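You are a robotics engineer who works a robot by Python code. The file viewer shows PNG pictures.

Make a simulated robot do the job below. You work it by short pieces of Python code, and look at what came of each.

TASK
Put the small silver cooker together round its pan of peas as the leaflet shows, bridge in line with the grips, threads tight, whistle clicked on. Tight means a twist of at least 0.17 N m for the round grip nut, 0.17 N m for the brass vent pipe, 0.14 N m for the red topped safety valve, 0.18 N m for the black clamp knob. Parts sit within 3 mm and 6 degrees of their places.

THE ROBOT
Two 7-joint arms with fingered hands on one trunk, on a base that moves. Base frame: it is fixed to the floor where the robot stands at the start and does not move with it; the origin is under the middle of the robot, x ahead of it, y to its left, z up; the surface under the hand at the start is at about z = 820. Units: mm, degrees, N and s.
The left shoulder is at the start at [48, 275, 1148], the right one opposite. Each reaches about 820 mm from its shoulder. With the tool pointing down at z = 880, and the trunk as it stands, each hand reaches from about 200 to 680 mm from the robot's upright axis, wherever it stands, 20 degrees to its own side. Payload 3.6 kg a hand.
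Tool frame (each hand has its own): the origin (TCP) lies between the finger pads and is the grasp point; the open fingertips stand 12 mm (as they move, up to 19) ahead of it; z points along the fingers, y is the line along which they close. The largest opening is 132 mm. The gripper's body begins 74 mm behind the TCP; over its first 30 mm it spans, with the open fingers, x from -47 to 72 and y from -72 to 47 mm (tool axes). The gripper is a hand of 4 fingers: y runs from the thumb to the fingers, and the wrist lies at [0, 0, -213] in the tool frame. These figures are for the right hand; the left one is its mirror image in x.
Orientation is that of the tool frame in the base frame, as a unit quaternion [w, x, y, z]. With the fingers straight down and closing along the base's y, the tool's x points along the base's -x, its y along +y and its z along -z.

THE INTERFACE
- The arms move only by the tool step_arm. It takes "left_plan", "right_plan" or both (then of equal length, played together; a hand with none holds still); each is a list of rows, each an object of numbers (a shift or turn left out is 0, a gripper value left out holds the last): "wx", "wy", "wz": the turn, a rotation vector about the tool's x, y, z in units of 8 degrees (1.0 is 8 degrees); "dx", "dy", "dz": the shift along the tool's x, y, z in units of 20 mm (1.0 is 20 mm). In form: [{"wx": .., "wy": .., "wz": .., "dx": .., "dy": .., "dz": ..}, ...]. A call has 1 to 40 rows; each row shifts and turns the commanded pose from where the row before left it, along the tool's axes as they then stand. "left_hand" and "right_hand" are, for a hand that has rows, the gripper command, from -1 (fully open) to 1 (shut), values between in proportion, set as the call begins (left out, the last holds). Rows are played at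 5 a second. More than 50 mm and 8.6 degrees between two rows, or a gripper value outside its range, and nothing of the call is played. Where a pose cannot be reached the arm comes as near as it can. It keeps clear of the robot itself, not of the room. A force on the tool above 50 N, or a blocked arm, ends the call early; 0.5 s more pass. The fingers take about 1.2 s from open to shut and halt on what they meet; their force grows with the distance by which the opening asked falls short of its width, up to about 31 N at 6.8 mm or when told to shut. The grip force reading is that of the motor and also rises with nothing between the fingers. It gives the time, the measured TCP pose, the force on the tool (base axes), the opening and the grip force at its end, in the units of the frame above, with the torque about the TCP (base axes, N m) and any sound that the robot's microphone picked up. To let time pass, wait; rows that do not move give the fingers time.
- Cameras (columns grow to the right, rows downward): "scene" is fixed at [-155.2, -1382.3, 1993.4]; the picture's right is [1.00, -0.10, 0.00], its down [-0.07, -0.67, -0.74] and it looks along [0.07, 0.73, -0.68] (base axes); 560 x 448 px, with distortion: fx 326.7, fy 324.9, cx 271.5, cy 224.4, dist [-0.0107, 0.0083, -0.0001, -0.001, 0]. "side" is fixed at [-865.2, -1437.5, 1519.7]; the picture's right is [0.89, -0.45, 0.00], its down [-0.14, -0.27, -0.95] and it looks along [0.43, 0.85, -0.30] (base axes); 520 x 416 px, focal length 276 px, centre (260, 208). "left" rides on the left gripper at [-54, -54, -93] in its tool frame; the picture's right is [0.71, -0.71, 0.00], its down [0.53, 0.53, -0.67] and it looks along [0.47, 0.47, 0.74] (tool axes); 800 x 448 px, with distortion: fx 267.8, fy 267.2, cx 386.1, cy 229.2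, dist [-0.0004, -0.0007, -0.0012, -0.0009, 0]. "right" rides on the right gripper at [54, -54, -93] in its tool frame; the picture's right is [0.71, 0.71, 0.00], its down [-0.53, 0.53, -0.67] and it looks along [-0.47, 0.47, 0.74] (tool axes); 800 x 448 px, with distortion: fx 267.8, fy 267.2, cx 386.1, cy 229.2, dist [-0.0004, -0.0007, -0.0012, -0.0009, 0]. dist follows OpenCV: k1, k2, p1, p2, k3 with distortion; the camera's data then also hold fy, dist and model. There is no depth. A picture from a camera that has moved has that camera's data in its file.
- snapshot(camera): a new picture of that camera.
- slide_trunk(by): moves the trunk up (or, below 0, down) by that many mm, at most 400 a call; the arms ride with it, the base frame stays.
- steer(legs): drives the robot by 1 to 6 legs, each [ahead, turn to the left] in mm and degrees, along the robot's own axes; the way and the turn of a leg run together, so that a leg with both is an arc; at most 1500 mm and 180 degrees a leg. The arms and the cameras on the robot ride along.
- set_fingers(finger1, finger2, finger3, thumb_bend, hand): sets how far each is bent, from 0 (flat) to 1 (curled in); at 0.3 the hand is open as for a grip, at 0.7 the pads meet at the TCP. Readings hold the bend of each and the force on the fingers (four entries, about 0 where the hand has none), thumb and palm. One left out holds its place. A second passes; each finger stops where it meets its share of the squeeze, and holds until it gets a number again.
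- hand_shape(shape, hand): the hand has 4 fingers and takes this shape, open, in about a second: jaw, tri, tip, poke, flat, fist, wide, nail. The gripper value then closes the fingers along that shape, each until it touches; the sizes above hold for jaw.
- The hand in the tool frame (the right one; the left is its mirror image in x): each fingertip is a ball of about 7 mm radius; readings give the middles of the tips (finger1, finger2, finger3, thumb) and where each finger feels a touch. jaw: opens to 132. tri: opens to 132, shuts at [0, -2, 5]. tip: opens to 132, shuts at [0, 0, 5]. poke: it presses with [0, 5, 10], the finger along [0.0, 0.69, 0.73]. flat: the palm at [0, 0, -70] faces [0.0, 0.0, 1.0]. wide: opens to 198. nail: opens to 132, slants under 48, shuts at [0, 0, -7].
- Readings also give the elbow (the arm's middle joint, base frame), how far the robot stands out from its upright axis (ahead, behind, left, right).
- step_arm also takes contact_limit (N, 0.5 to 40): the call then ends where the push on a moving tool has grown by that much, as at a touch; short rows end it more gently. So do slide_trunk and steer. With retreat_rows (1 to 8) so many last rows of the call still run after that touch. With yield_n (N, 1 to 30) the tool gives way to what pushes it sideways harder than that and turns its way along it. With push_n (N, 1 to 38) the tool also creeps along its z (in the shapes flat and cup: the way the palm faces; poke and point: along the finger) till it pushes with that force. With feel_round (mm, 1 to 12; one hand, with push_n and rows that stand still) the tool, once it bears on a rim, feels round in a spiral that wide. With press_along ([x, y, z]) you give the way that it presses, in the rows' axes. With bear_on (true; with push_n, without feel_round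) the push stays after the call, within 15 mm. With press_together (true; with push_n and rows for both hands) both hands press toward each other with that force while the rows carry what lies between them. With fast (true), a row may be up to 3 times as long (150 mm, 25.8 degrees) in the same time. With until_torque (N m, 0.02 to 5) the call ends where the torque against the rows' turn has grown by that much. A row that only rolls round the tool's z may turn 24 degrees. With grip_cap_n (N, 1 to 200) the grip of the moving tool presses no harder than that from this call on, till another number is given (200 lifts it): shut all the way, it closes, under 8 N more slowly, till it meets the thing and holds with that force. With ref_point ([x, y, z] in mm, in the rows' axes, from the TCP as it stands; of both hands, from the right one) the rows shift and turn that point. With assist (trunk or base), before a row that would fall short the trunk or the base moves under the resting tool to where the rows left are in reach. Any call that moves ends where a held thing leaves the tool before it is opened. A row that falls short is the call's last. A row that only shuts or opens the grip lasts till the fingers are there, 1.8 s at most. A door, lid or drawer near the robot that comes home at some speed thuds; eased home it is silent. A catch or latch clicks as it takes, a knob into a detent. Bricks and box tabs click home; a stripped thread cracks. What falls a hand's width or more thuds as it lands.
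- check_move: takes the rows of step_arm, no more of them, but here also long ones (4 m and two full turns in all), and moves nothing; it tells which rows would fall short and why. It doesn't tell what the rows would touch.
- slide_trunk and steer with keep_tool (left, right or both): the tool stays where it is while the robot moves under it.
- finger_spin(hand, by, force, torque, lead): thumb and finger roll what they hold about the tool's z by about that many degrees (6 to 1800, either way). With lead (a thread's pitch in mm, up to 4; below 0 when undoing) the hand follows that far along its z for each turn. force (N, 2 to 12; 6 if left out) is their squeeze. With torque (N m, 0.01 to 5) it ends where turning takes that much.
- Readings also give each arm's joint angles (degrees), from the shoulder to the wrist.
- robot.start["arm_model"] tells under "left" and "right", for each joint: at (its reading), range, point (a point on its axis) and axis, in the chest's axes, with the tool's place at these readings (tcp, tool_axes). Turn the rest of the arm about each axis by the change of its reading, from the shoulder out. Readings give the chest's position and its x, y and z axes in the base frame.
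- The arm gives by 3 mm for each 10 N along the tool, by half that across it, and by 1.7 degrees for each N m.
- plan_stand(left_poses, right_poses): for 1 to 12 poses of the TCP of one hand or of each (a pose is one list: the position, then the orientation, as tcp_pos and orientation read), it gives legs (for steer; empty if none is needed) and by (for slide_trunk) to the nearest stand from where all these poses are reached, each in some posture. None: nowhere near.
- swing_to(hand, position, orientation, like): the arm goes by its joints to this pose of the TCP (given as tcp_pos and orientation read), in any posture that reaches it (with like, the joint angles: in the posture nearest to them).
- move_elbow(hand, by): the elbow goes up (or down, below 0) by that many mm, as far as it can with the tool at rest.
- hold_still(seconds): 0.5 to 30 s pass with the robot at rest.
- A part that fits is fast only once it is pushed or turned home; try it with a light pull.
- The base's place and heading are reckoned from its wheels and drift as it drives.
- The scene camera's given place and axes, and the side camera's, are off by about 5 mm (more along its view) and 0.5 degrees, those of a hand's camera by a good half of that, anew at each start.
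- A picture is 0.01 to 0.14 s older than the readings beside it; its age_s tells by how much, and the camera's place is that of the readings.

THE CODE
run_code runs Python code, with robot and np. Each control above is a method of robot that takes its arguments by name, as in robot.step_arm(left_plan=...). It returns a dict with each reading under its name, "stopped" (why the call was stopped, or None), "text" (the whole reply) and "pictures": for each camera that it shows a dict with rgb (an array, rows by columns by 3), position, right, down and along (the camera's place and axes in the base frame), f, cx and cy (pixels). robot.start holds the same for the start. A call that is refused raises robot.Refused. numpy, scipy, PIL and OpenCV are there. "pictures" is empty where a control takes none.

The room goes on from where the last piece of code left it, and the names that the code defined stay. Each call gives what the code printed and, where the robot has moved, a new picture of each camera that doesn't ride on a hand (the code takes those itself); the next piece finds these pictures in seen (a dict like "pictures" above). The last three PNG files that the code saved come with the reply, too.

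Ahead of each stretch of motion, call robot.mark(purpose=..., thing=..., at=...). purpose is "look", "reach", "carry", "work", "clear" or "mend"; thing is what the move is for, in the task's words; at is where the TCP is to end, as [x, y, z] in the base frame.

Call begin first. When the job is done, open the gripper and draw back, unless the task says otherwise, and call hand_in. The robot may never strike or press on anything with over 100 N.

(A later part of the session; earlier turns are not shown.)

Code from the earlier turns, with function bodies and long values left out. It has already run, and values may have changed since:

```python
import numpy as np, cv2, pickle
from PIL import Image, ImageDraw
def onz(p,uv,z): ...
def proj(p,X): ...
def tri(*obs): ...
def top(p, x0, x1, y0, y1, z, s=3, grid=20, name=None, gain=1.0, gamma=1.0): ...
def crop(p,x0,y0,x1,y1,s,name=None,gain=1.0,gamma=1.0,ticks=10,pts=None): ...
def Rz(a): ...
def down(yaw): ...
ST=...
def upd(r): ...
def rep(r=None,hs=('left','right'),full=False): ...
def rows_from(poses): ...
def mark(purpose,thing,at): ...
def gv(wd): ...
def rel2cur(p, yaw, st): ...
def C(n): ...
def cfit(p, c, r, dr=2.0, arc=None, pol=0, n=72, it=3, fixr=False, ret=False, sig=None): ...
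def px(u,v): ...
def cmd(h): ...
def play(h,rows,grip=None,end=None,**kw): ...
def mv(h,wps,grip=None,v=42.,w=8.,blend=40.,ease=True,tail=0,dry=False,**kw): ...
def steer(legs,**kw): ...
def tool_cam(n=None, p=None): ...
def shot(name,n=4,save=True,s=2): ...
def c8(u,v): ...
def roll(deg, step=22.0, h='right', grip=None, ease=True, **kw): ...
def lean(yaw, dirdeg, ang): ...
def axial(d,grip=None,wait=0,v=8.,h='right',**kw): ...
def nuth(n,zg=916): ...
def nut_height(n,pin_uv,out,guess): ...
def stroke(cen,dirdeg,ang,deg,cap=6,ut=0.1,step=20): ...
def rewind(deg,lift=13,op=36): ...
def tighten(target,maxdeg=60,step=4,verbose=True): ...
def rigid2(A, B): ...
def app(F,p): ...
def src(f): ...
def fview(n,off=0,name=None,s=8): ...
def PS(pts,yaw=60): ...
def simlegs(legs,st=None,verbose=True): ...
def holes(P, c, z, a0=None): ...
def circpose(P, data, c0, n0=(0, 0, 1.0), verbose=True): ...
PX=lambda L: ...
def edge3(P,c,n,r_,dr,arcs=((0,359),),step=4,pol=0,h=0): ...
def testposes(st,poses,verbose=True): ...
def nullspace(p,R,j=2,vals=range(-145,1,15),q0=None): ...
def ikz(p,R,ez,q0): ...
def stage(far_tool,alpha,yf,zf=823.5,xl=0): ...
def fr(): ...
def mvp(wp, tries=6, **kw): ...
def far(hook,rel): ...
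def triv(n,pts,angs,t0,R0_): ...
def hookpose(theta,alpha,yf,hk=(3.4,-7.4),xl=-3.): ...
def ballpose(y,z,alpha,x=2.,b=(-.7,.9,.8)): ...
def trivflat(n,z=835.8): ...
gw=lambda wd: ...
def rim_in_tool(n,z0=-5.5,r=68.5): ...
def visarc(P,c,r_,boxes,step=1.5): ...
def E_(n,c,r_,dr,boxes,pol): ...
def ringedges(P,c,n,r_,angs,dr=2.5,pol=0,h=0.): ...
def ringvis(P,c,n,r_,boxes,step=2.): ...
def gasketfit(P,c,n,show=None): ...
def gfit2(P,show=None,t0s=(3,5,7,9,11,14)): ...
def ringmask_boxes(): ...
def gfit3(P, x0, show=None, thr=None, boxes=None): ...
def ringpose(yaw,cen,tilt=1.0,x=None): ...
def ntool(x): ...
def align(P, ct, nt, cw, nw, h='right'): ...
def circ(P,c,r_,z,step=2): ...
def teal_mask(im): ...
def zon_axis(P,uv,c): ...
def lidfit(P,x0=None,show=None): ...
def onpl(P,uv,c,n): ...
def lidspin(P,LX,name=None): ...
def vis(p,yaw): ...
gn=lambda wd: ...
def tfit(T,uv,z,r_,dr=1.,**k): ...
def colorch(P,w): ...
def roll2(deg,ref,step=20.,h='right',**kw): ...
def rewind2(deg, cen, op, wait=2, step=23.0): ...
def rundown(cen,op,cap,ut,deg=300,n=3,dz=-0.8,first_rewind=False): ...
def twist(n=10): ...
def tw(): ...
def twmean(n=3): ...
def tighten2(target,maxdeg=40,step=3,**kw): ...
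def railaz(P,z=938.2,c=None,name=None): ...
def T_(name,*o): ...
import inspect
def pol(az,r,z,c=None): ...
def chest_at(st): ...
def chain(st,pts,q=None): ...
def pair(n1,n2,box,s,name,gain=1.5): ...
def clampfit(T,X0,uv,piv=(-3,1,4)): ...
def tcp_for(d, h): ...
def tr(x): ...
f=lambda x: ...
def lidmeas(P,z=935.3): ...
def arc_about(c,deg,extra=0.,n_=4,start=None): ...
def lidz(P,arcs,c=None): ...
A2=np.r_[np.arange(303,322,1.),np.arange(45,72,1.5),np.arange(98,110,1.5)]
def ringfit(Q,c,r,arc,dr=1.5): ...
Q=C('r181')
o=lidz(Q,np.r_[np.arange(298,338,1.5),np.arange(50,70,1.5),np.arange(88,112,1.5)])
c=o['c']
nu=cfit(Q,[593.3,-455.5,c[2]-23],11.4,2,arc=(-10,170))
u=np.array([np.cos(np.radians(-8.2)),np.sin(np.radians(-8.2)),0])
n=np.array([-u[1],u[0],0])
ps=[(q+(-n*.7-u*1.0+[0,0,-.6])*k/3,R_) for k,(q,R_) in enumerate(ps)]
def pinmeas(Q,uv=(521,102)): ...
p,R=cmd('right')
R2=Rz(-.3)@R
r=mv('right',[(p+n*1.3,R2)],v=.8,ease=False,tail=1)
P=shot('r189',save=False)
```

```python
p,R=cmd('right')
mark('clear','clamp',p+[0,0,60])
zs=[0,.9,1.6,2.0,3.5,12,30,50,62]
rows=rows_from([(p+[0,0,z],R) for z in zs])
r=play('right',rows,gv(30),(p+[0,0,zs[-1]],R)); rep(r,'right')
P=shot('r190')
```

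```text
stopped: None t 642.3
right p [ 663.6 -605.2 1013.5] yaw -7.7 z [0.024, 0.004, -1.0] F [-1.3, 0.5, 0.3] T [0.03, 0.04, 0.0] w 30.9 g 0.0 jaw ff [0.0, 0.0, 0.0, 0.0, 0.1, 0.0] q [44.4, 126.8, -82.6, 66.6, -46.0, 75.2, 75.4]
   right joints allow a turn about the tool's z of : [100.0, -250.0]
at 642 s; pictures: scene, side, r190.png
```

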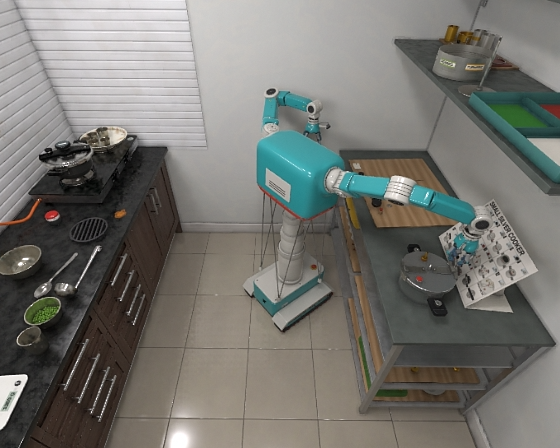

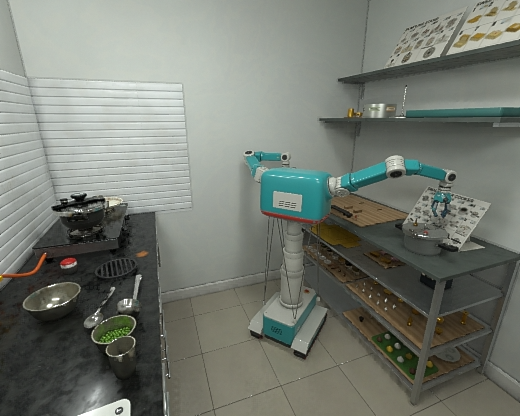

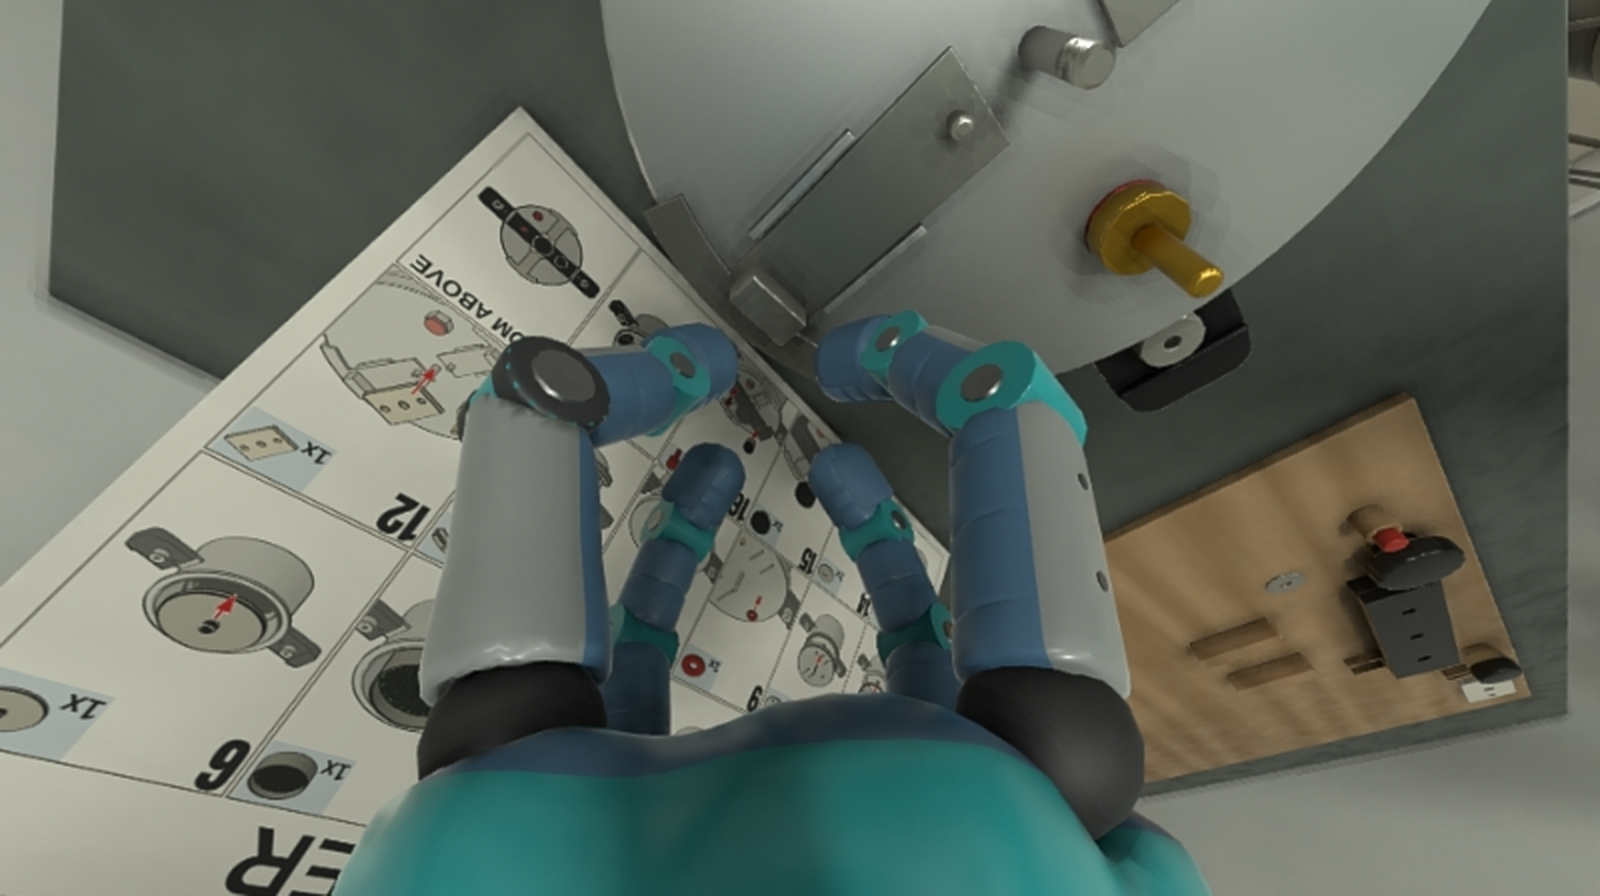

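```python
P=C('r190'); o=lidz(P,np.r_[np.arange(300,322,1.),np.arange(45,68,1.5),np.arange(92,120,1.5)]); c=o['c']; print(o)
sb=cfit(P,c,4.05,1.2,arc=(250,380),fixr=True,pol=1)['c']; pb=cfit(P,c+u*23+[0,0,3],2.98,1.2,arc=(230,380),pol=1,fixr=True)['c']; print(sb,(pb-sb)@u,(pb-sb)@n)
nu=cfit(P,[593.3,-455.5,c[2]-23],11.4,2,arc=(-10,170)); print((nu['c']-c)[:2],np.linalg.norm((nu['c']-c)[:2]),np.degrees(np.arctan2(*(nu['c']-c)[[1,0]])))
for nme in ('r53','r91','r120','r121','r122','r128','r165','r174'):
    Q=C(nme); print(nme,Q['base'],Q['position'].round(),proj(Q,np.array([[592,359,836.],[573,270,860]])).round().tolist())
```

```text
{'c': array([ 574.57, -593.67,  935.32]), 'r': 107.14141669514103, 'med': 0.06615550167970952, 'n': 46, 'uv': array([515.59,  21.94])}
[ 574.25 -592.96  935.32] 23.021613732806212 -0.20876986497644495
[ 19.54 136.71] 138.0975606765181 81.8643657001671
r53 [171.3, 40.3, 70.0] [ 817.   91. 1104.] [[463.0, 271.0], [515.0, 248.0]]
r91 [136.2, -19.9, 57.5] [ 805.  -50. 1094.] [[682.0, 236.0], [734.0, 192.0]]
r120 [134.4, -14.0, 57.9] [ 813.  248. 1046.] [[394.0, 264.0], [476.0, 265.0]]
r121 [134.5, -14.2, 57.9] [811. 271. 962.] [[414.0, 326.0], [526.0, 338.0]]
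r122 [134.5, -14.1, 57.9] [812. 271. 975.] [[413.0, 313.0], [520.0, 323.0]]
r128 [113.7, 3.4, 23.3] [776. -68. 960.] [[-12.0, 332.0], [62.0, 360.0]]
r165 [113.7, 3.4, 23.3] [ 699.  -65. 1021.] [[738.0, 267.0], [787.0, 230.0]]
r174 [119.0, -2.4, 31.2] [ 714.   27. 1020.] [[788.0, 190.0], [863.0, 109.0]]
at 642 s; pictures: none, as the robot has not moved
```

```python
crop(C('r53'),420,210,560,310,9,name='a.png',gain=1.3)
crop(C('r91'),640,150,790,290,7,name='b.png',gain=1.3)
crop(C('r121'),440,270,620,400,6,name='c.png',gain=1.5)
```

```text
at 642 s; pictures: a.png, b.png, c.png
```

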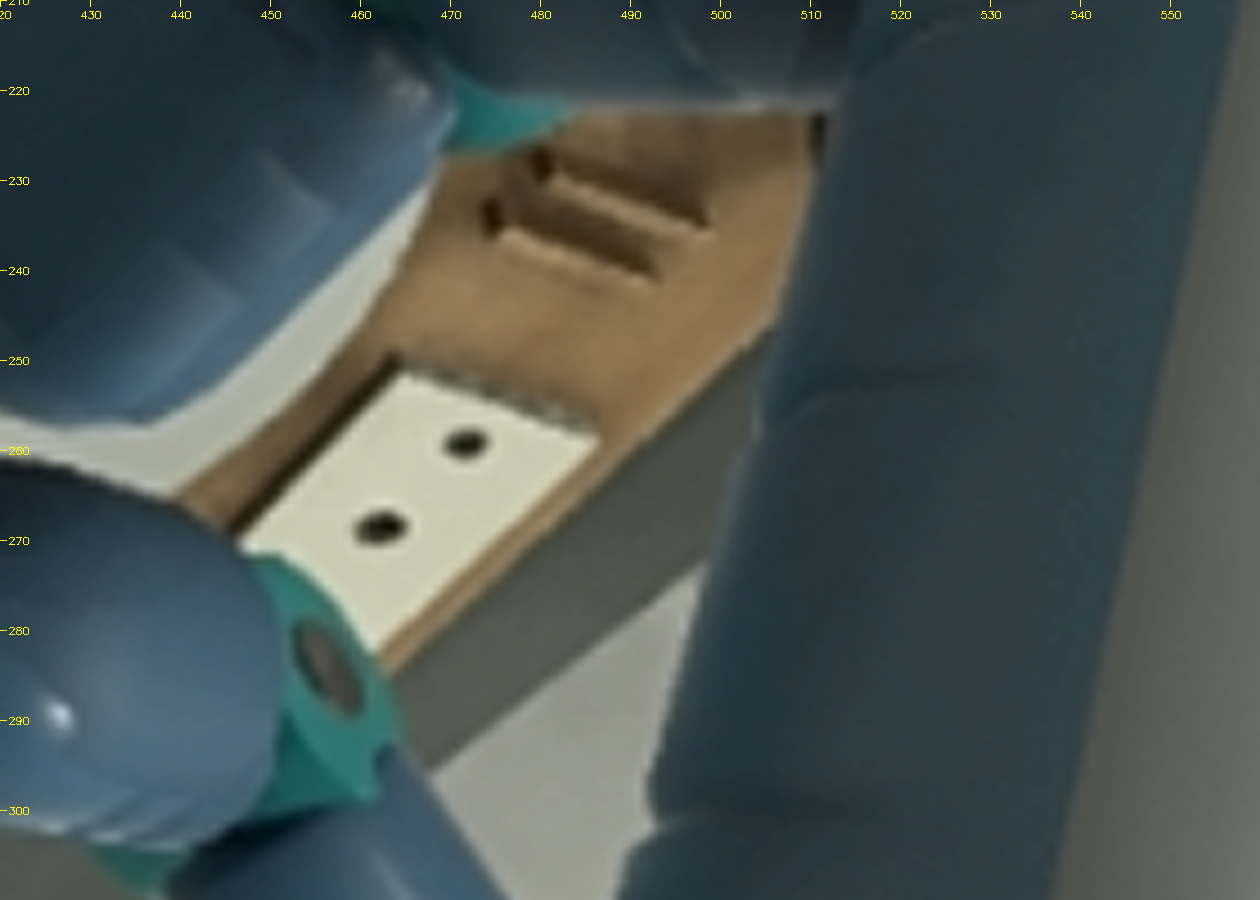

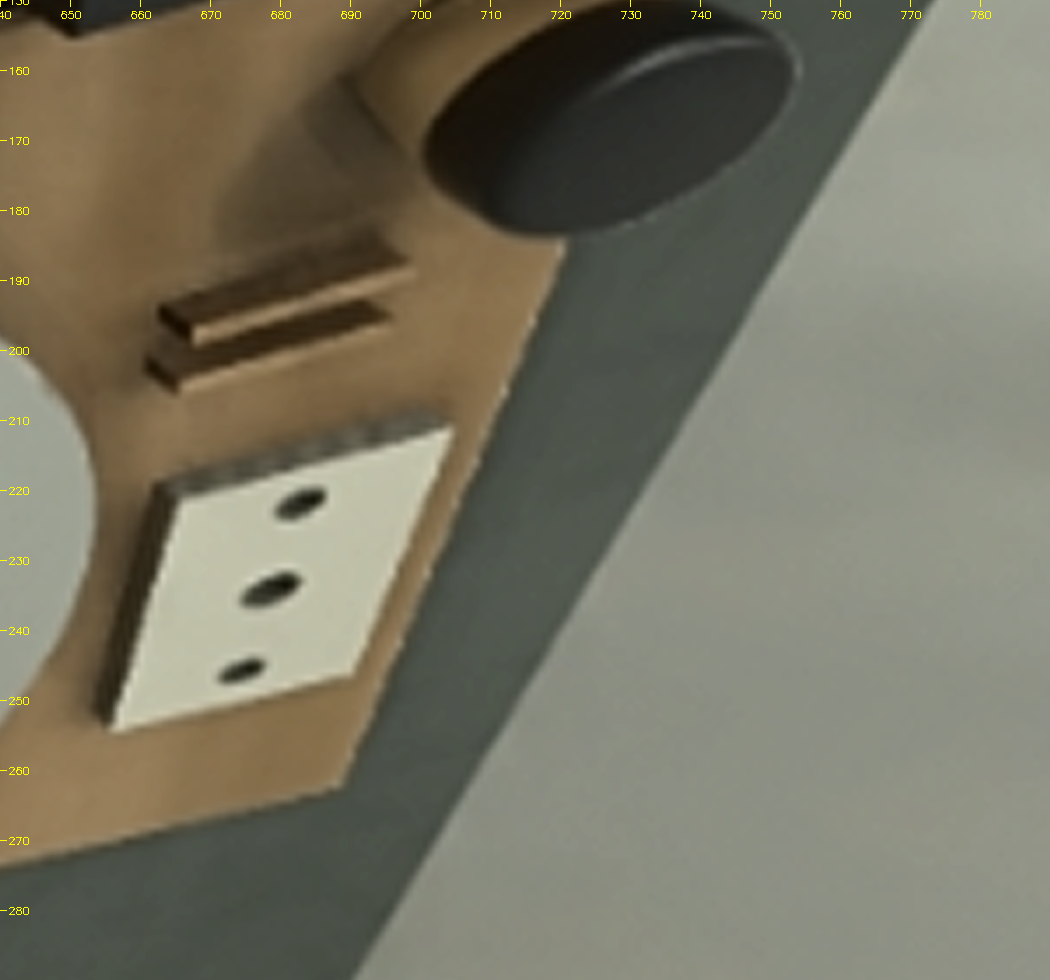

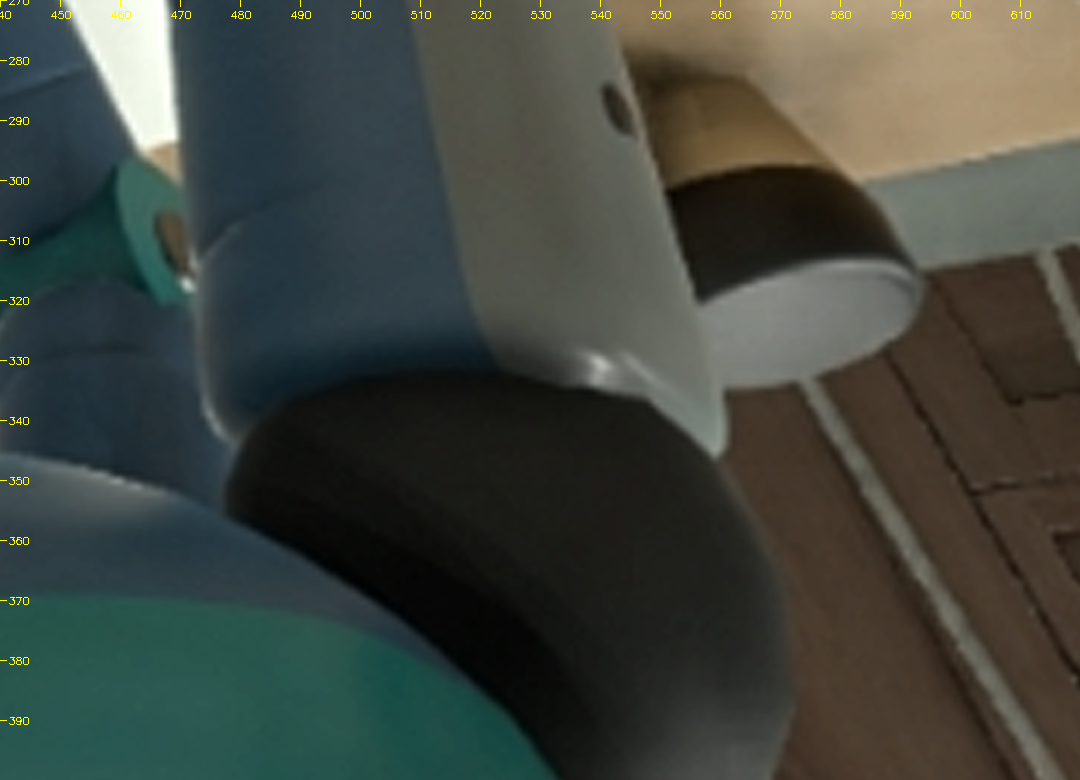

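View /workdir/runs/start0/r53.png

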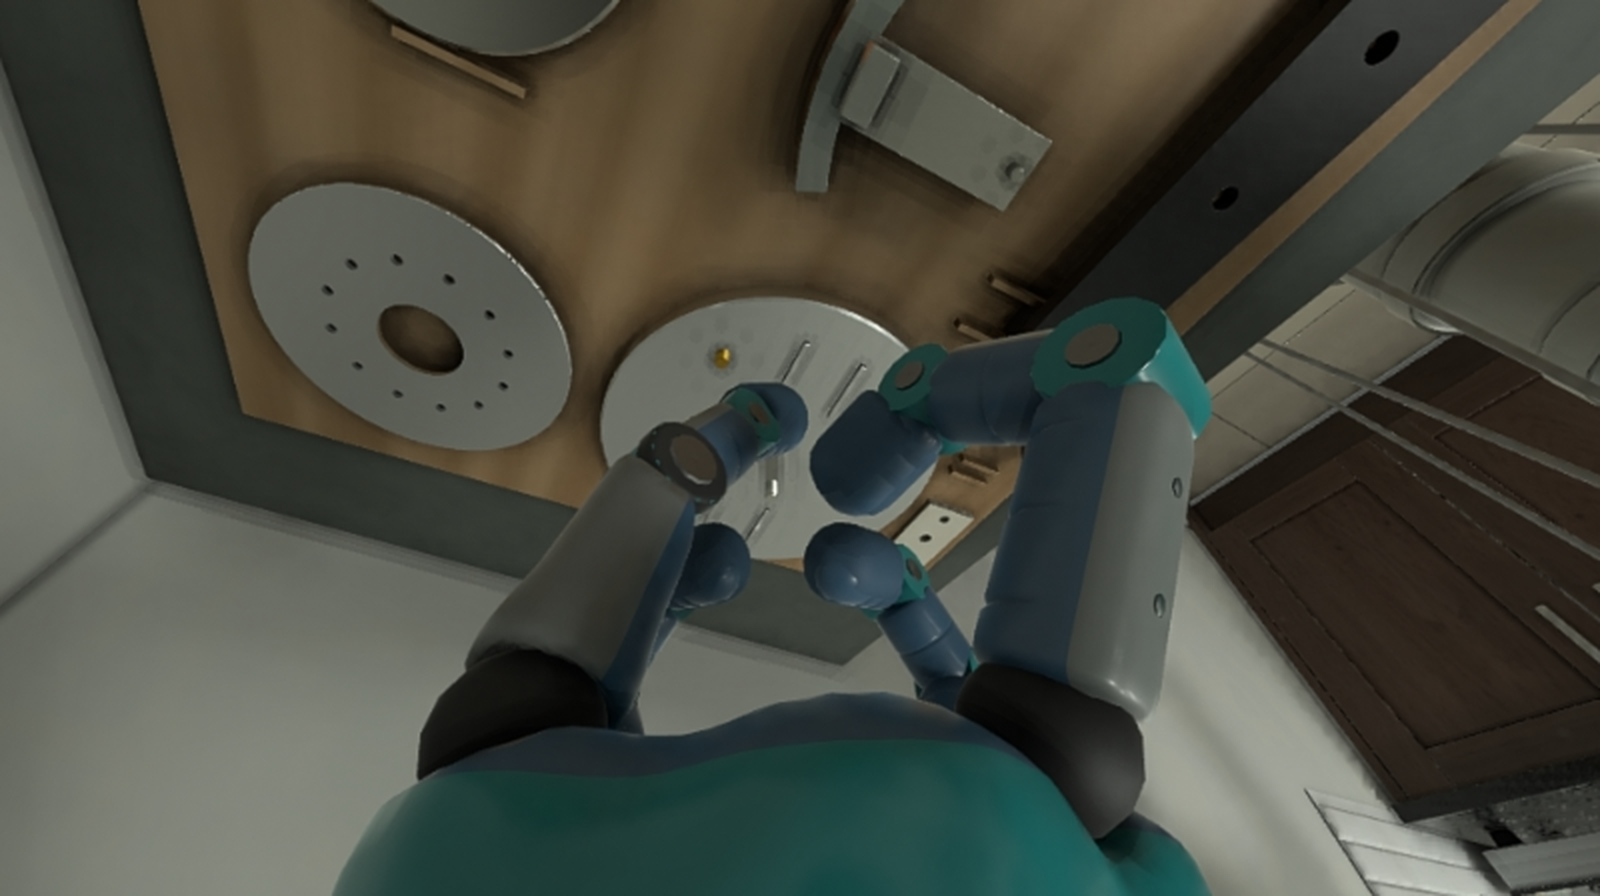

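```python
Q=C('r91'); Q2=C('r121'); Q3=C('r165')
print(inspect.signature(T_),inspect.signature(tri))
T_('whistle top',(Q,(732,169.5)),(Q2,(573,323.5)))
for z in (870,875,880):
    print(z,onz(Q,(732,169.5),z),onz(Q2,(573,323.5),z),onz(Q3,(773,215),z))
print('link r91',[onz(Q,q_,836.5).round(1).tolist() for q_ in [(665.5,221.5),(704.5,211),(690.5,246.5),(656,254.5),(683,222),(678.7,234.2),(674.3,245.7)]])
b=onz(Q,(662,219),830.3); print('thick',zon_axis(Q,(665.5,221.5),b)); b=onz(Q,(653.5,251.5),830.3); print(zon_axis(Q,(656,254.5),b))
print('board',[onz(Q,q_,830.3).round(1).tolist() for q_ in [(689,262.3),(720.5,185),(640,273.5)]])
print('rails foot',[onz(Q,q_,830.3).round(1).tolist() for q_ in [(662.5,195),(693,184),(661,202),(692,193)]]); b=onz(Q,(662.5,195),830.3); print(zon_axis(Q,(667.5,199),b))
Q=C('r174'); crop(Q,720,110,800,235,8,name='a.png',gain=1.3)
top(C('r91'),520,680,170,430,830.3,s=4,grid=10,name='b.png',gain=1.3)
```

```text
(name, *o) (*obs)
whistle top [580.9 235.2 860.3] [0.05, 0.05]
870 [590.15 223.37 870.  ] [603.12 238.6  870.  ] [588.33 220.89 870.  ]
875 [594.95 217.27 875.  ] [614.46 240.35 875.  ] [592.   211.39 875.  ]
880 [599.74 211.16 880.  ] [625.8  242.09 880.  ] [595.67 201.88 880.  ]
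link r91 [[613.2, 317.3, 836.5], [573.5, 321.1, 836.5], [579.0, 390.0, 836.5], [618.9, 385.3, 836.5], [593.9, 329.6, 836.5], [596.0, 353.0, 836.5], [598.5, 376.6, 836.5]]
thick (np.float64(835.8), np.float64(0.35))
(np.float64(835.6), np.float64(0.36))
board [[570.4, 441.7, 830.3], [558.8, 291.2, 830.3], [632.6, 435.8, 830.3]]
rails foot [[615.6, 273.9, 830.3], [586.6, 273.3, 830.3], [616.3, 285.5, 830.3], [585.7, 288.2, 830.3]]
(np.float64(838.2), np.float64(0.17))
at 642 s; pictures: a.png, b.png
```

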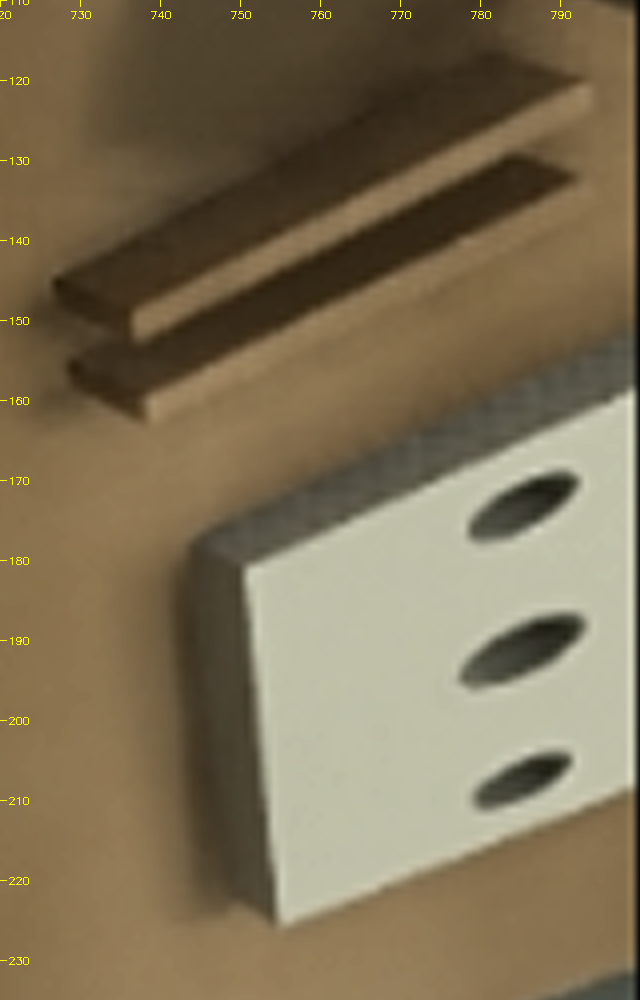

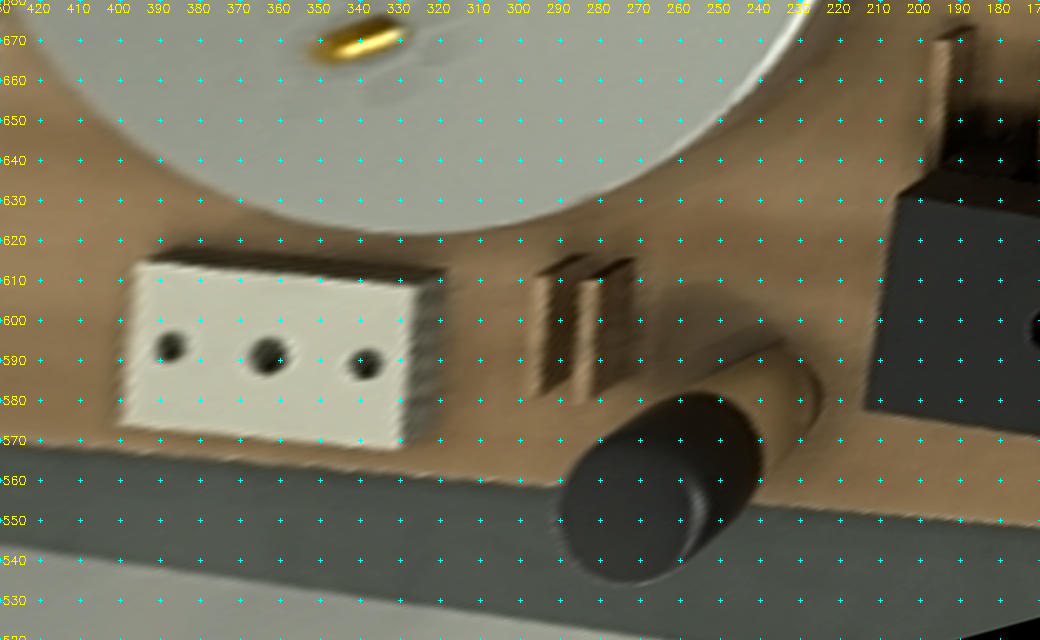

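```python
Q=C('r174'); print([onz(Q,q_,836).round(1).tolist() for q_ in [(785.3,173.2),(785.2,191.2),(785.2,207.5),(750.7,181),(755,225.7)]])
q0=np.array([79.9,32.6,-68.6,45.0,-95.6,86.4,152.7])
for t_ in (14,17,20):
    st,_=simlegs([[0,t_]]); chain(st,[([596,357,885],89),([596,357,831],89)],q=q0.copy())
for h_ in (24,27,31):
    st=(121,0,h_); print(h_); chain(st,[([602,100,860],0),([581,235,870],20),([581,235,850],20)],q=q0.copy()); chain(st,[([574,-593,1010],-8),([574,-593,940],-8),([565,-653,1010],-8),([583,-533,1020],-8)],q=np.array([44.4,126.8,-82.6,66.6,-46.0,75.2,75.4]))
```

```text
[[591.7, 334.9, 836.0], [593.5, 358.7, 836.0], [595.3, 382.7, 836.0], [610.8, 323.4, 836.0], [616.0, 390.8, 836.0]]
ends [128.7  -6.9  45.1] uv [129.   6.] max u 442 shoulder [ 358. -166.]
    [596 357 885] 89 [ 87.  17. -71.  44. -95.  87.  90.] 0.0 0.0
    [596 357 831] 89 [ 83.  13. -73.  39. -97.  82.  87.] 0.0 0.0
ends [130.9  -7.5  48.1] uv [131.   5.] max u 442 shoulder [ 368. -155.]
    [596 357 885] 89 [ 85.  23. -71.  53. -95.  88.  95.] 0.0 0.0
    [596 357 831] 89 [ 80.  20. -73.  49. -97.  83.  93.] 0.0 0.0
ends [133.1  -8.   51.1] uv [133.   5.] max u 442 shoulder [ 377. -143.]
    [596 357 885] 89 [ 83.  29. -71.  60. -95.  88.  99.] 0.0 0.0
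    [596 357 831] 89 [ 79.  26. -73.  57. -97.  83.  98.] 0.0 0.0
24
    [602 100 860] 0 [ 114.   29. -126.   88.  -54.   47.  172.] 0.0 0.0
    [581 235 870] 20 [ 108.    7. -115.   54.  -50.   64.  148.] 0.0 0.0
    [581 235 850] 20 [ 106.    6. -116.   52.  -51.   63.  148.] 0.0 0.0
    [ 574 -593 1010] -8 [ 44. 134. -78.  88. -50.  70.  83.] 0.0 0.0
    [ 574 -593  940] -8 [ 42. 129. -85.  91. -50.  59.  83.] 0.0 0.0
    [ 565 -653 1010] -8 [ 45. 131. -85.  74. -46.  73.  71.] 0.0 0.0
    [ 583 -533 1020] -8 [ 42. 136. -70.  98. -52.  70.  94.] 0.0 0.0
27
    [602 100 860] 0 [ 117.   30. -131.   92.  -51.   43.  172.] 0.0 0.0
    [581 235 870] 20 [ 110.   11. -120.   60.  -47.   60.  150.] 0.0 0.0
    [581 235 850] 20 [ 108.   10. -120.   59.  -48.   58.  150.] 0.0 0.0
    [ 574 -593 1010] -8 [ 44. 138. -84.  89. -48.  68.  80.] 0.0 0.0
    [ 574 -593  940] -8 [ 44. 133. -92.  91. -48.  57.  80.] 0.0 0.0
    [ 565 -653 1010] -8 [ 46. 134. -91.  75. -44.  71.  68.] 0.0 0.0
    [ 583 -533 1020] -8 [ 42. 140. -75.  99. -49.  68.  91.] 0.0 0.0
31
    [602 100 860] 0 [ 120.   33. -137.   97.  -48.   37.  172.] 0.0 0.0
    [581 235 870] 20 [ 113.   16. -125.   68.  -44.   55.  152.] 0.0 0.0
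    [581 235 850] 20 [ 111.   15. -125.   67.  -44.   53.  152.] 0.0 0.0
    [ 574 -593 1010] -8 [ 46. 142. -91.  89. -45.  67.  76.] 0.0 0.0
    [ 574 -593  940] -8 [  47.  137. -100.   91.  -45.   55.   76.] 0.0 0.0
    [ 565 -653 1010] -8 [ 49. 138. -99.  74. -41.  70.  64.] 0.0 0.0
    [ 583 -533 1020] -8 [ 42. 145. -82.  99. -47.  65.  86.] 0.0 0.0
at 642 s; pictures: none, as the robot has not moved
```

```python
st,_=simlegs([[0,16]])
pp,yy=rel2cur([596,366,886],88,st); print(pp,yy)
mark('reach','link plate',[594,360,831])
r=upd(robot.hand_shape(shape='nail',hand='right')); print(ST['right_fingertips'],ST['right_width'])
wps=[([672,-400,1015],down(8)),([700,-50,950],down(45)),(pp,down(yy))]
mv('right',wps,blend=90,dry=True)
```

```text
ends [130.2  -7.3  47.1] uv [130.   6.] max u 442 shoulder [ 364. -159.]
[669.68 228.04 886.  ] 72.00000000000006
[[88.0, 0.4, -2.8], [-0.3, 70.6, 6.0], [-90.7, 0.3, -5.2], [-0.3, -71.3, 5.4]] 124.1
22 rows every row is in reach
right fingertips at the last pose, as now bent (base frame): [[642.0, 144.0, 891.0], [601.0, 252.0, 882.0], [699.0, 320.0, 895.0], [738.0, 208.0, 882.0]]
at 643 s; pictures: scene, side
```

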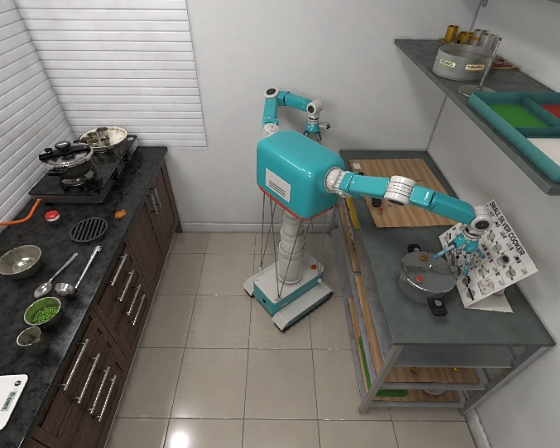

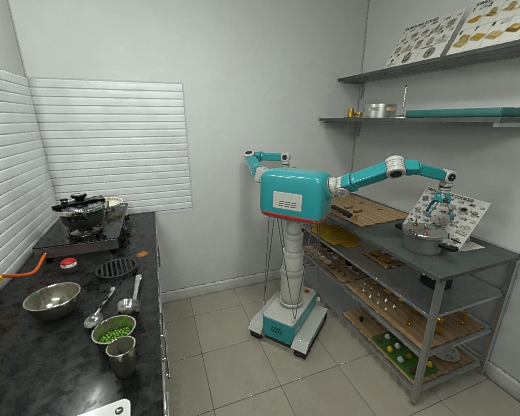

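```python
r=mv('right',wps,blend=90,grip=gv(47)); rep(r,'right'); print(ST['right_fingertips'])
if not r['stopped']:
    r=steer([[0,16]]); rep(r,'right')
P=shot('r191')
```

```text
-> off target by [-1.78  3.26  0.8 ] [ 0.07 -0.09 -0.14]
stopped: None t 648.7
right p [667.9 231.3 886.8] yaw 71.9 z [0.002, 0.001, -1.0] F [0.2, 0.1, 0.3] T [0.01, 0.01, -0.02] w 48.0 g 0.1 nail ff [0.0, 0.1, 0.0, 0.0, 0.0, 0.0] q [84.4, 17.3, -63.8, 45.1, -101.6, 90.7, 91.9]
   right joints allow a turn about the tool's z of : [80.0, -260.0]
[[96.4, 0.4, -9.6], [-0.6, 29.2, -7.0], [-93.5, -0.5, -6.9], [0.2, -30.0, -6.8]]
base [128.8, -12.5, 47.2] None
stopped: None t 650.2
right p [594.3 364.4 887.1] yaw 87.7 z [0.001, 0.001, -1.0] F [0.3, -0.5, 0.0] T [-0.01, -0.01, 0.02] w 48.0 g 0.1 nail ff [0.0, 0.0, 0.1, 0.0, 0.0, 0.1] q [84.5, 17.2, -63.8, 45.1, -101.6, 90.8, 92.0]
at 650 s; pictures: scene, side, r191.png
```

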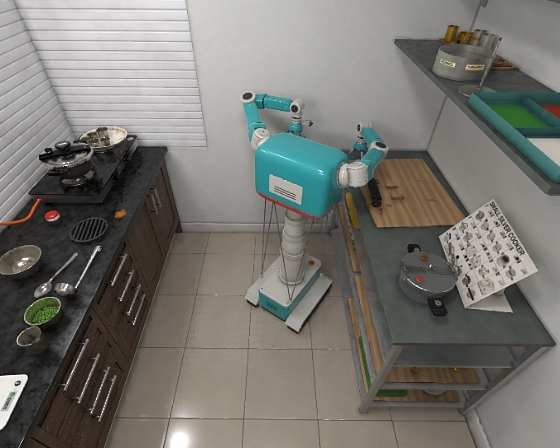

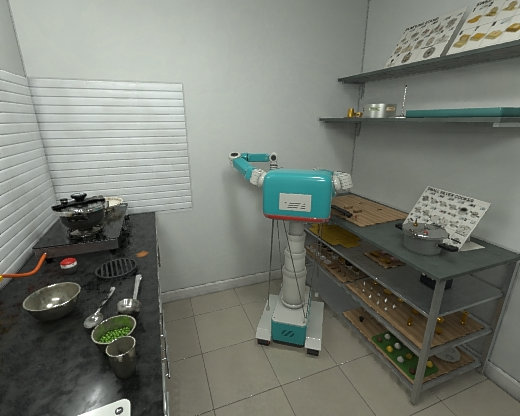

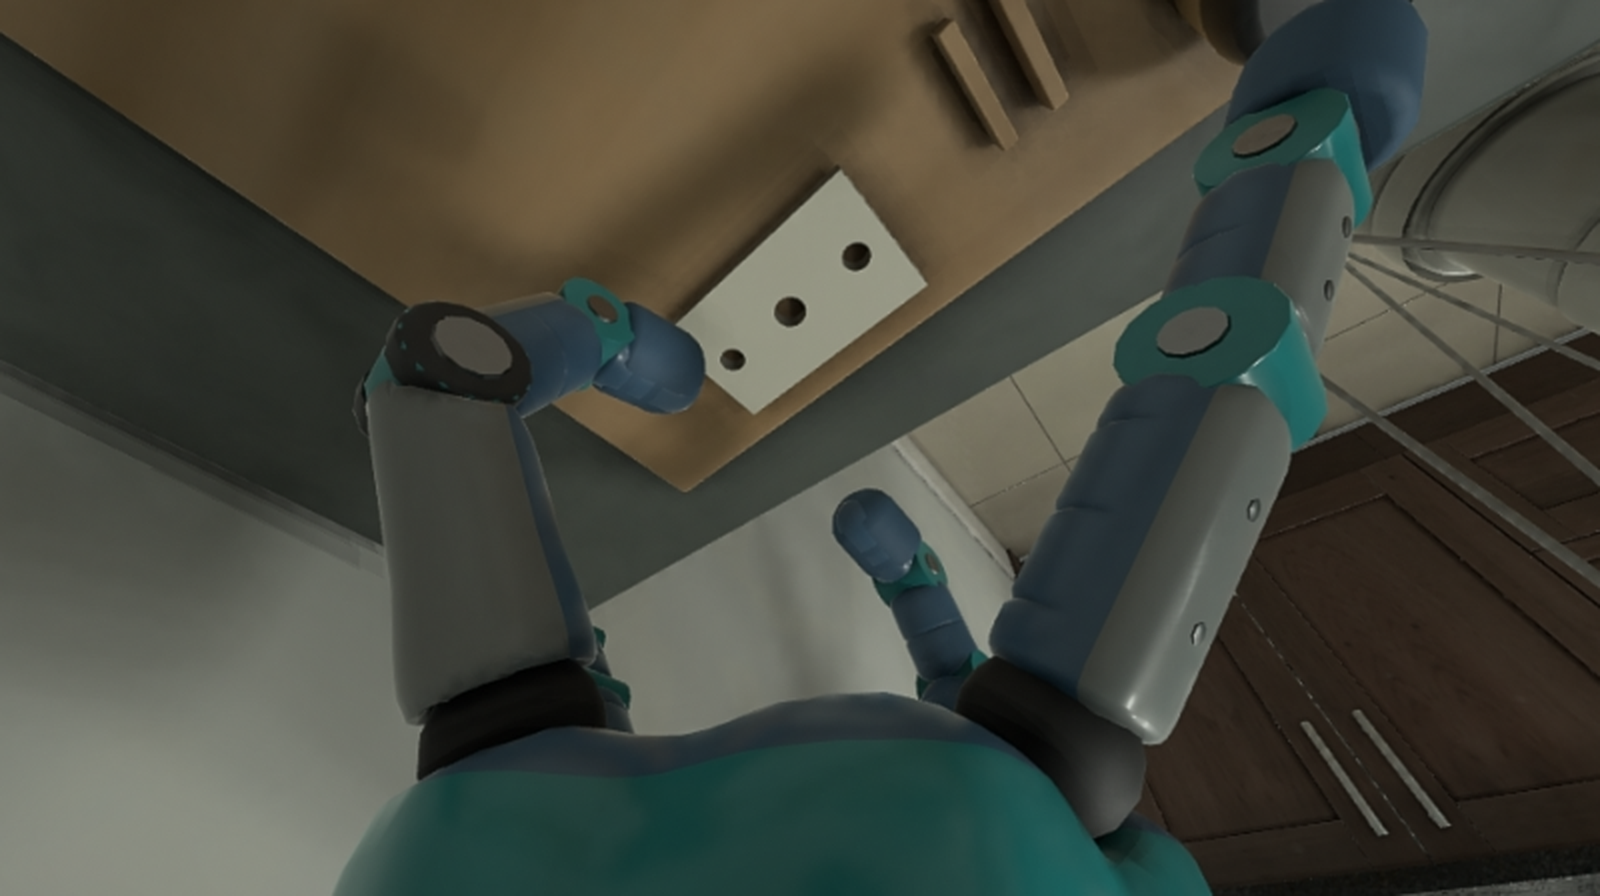

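```python
P=C('r191'); print(P['tp'][0],cmd('right')[0])
crop(P,335,70,480,220,7,name='a.png',gain=1.4)
Q=C('r174')
T_('mid hole',(P,px(790,311)),(Q,(785.2,191.2)))
b=onz(P,px(836,166),830.3); print(zon_axis(P,px(839,170),b))
for z in (835.3,836.3):
    H=[cfit(P,onz(P,px(*q_),z),r_,1.5) for q_,r_ in [((856,256),3.6),((790,311),4.4),((733,359),3.6)]]
    print(z,[(h['c'].round(2).tolist(),round(h['r'],2)) for h in H],[np.linalg.norm(H[i]['c']-H[i+1]['c']).round(2) for i in (0,1)],np.degrees(np.arctan2(*(H[2]['c']-H[0]['c'])[[1,0]])).round(2))
    K=[onz(P,px(*q_),z) for q_ in [(839,170),(928,286),(754,415)]]; print(np.round(K,1).tolist(),[np.linalg.norm(K[i]-K[i+1]).round(1) for i in (0,1)])
print('board edge',[onz(P,px(*q_),830.3).round(1).tolist() for q_ in [(685,492),(1225,101)]])
print('rails',[onz(P,px(*q_),838.3).round(1).tolist() for q_ in [(937,33),(1005,149),(1018,139),(1053,109),(1067,98)]])
print('whistle',cfit(P,[579,240,845],15,4,arc=(20,110)))
```

```text
[593.85 364.49 887.44] [593.79 364.77 886.17]
mid hole [594.5 357.5 836.6] [0.51, 0.51]
(np.float64(834.6), np.float64(0.82))
835.3 [([592.45, 334.07, 835.3], 3.89), ([594.48, 358.16, 835.3], 4.69), ([596.45, 382.22, 835.3], 3.86)] [np.float64(24.18), np.float64(24.14)] 85.25
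[[611.7, 322.6, 835.3], [571.1, 325.8, 835.3], [577.0, 394.0, 835.3]] [np.float64(40.8), np.float64(68.5)]
836.3 [([592.82, 333.88, 836.3], 3.87), ([594.84, 357.82, 836.3], 4.65), ([596.8, 381.71, 836.3], 3.84)] [np.float64(24.02), np.float64(23.97)] 85.25
[[611.9, 322.5, 836.3], [571.6, 325.6, 836.3], [577.5, 393.4, 836.3]] [np.float64(40.5), np.float64(68.0)]
board edge [[569.2, 445.2, 830.3], [554.2, 251.0, 830.3]]
rails [[616.5, 290.7, 838.3], [586.9, 292.6, 838.3], [586.5, 289.5, 838.3], [586.1, 281.0, 838.3], [585.7, 277.8, 838.3]]
whistle {'c': array([578.37, 235.64, 845.  ]), 'r': 19.545377608245786, 'med': 0.025833699723959214, 'n': 28, 'uv': array([659.71, -33.09])}
at 650 s; pictures: scene, side, a.png
```

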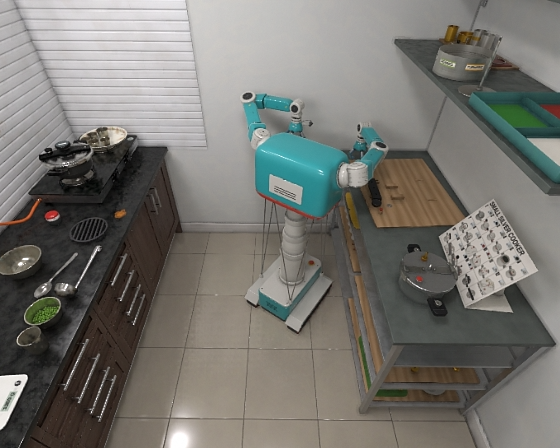

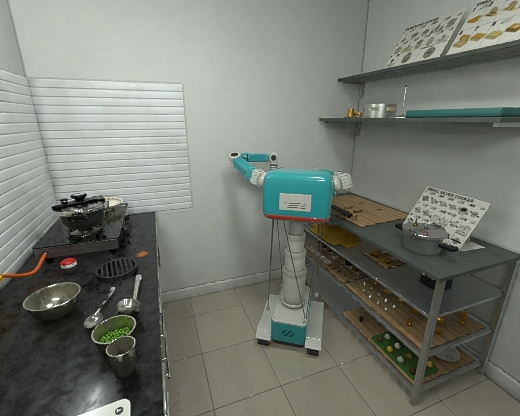

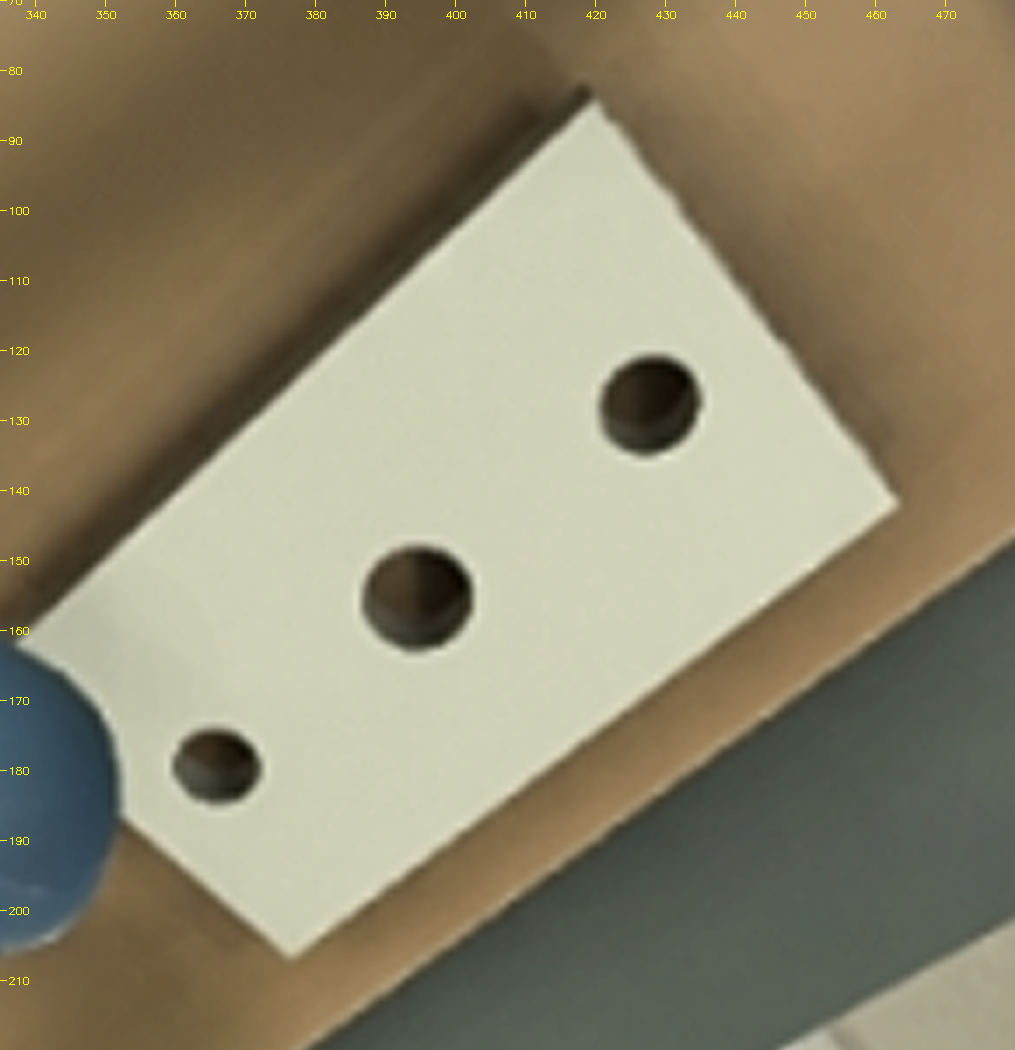

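```python
off=cmd('right')[0]-P['tp'][0]
t=np.array([595.0,360.3,830.3])+off*[1,1,.5]; Rk=down(88.4)
mark('reach','link plate',t)
r=mv('right',[(t+[0,0,35],Rk),(t+[0,0,7],Rk)],v=14,blend=10); rep(r,'right')
P=shot('r192'); print(P['tp'][0],cmd('right')[0])
T=tool_cam('r192'); zt_=P['tp'][0][2]-836.3
print([cfit(T,(P['tp'][1].T@(np.array(h)-P['tp'][0])),r_,1.5)['c'] for h,r_ in [([592.82,333.88,836.3],3.87),([594.84,357.82,836.3],4.65)]])
```

```text
-> off target by [ 0.26 -0.08 -1.16] [ 0.16  0.16 -0.18]
stopped: None t 651.4
right p [595.2 360.5 835.5] yaw 88.2 z [-0.003, 0.003, -1.0] F [0.3, -1.0, 0.2] T [0.04, -0.01, 0.02] w 48.0 g 0.0 nail ff [0.0, 0.1, 0.0, 0.1, 0.0, 0.0] q [80.4, 15.8, -65.7, 43.5, -103.2, 86.1, 90.5]
   right joints allow a turn about the tool's z of : [80.0, -260.0]
[595.32 360.42 835.75] [594.94 360.58 836.66]
[array([27.13,  0.9 , -0.59]), array([ 3.38, -0.37, -0.56])]
at 651 s; pictures: scene, side, r192.png
```

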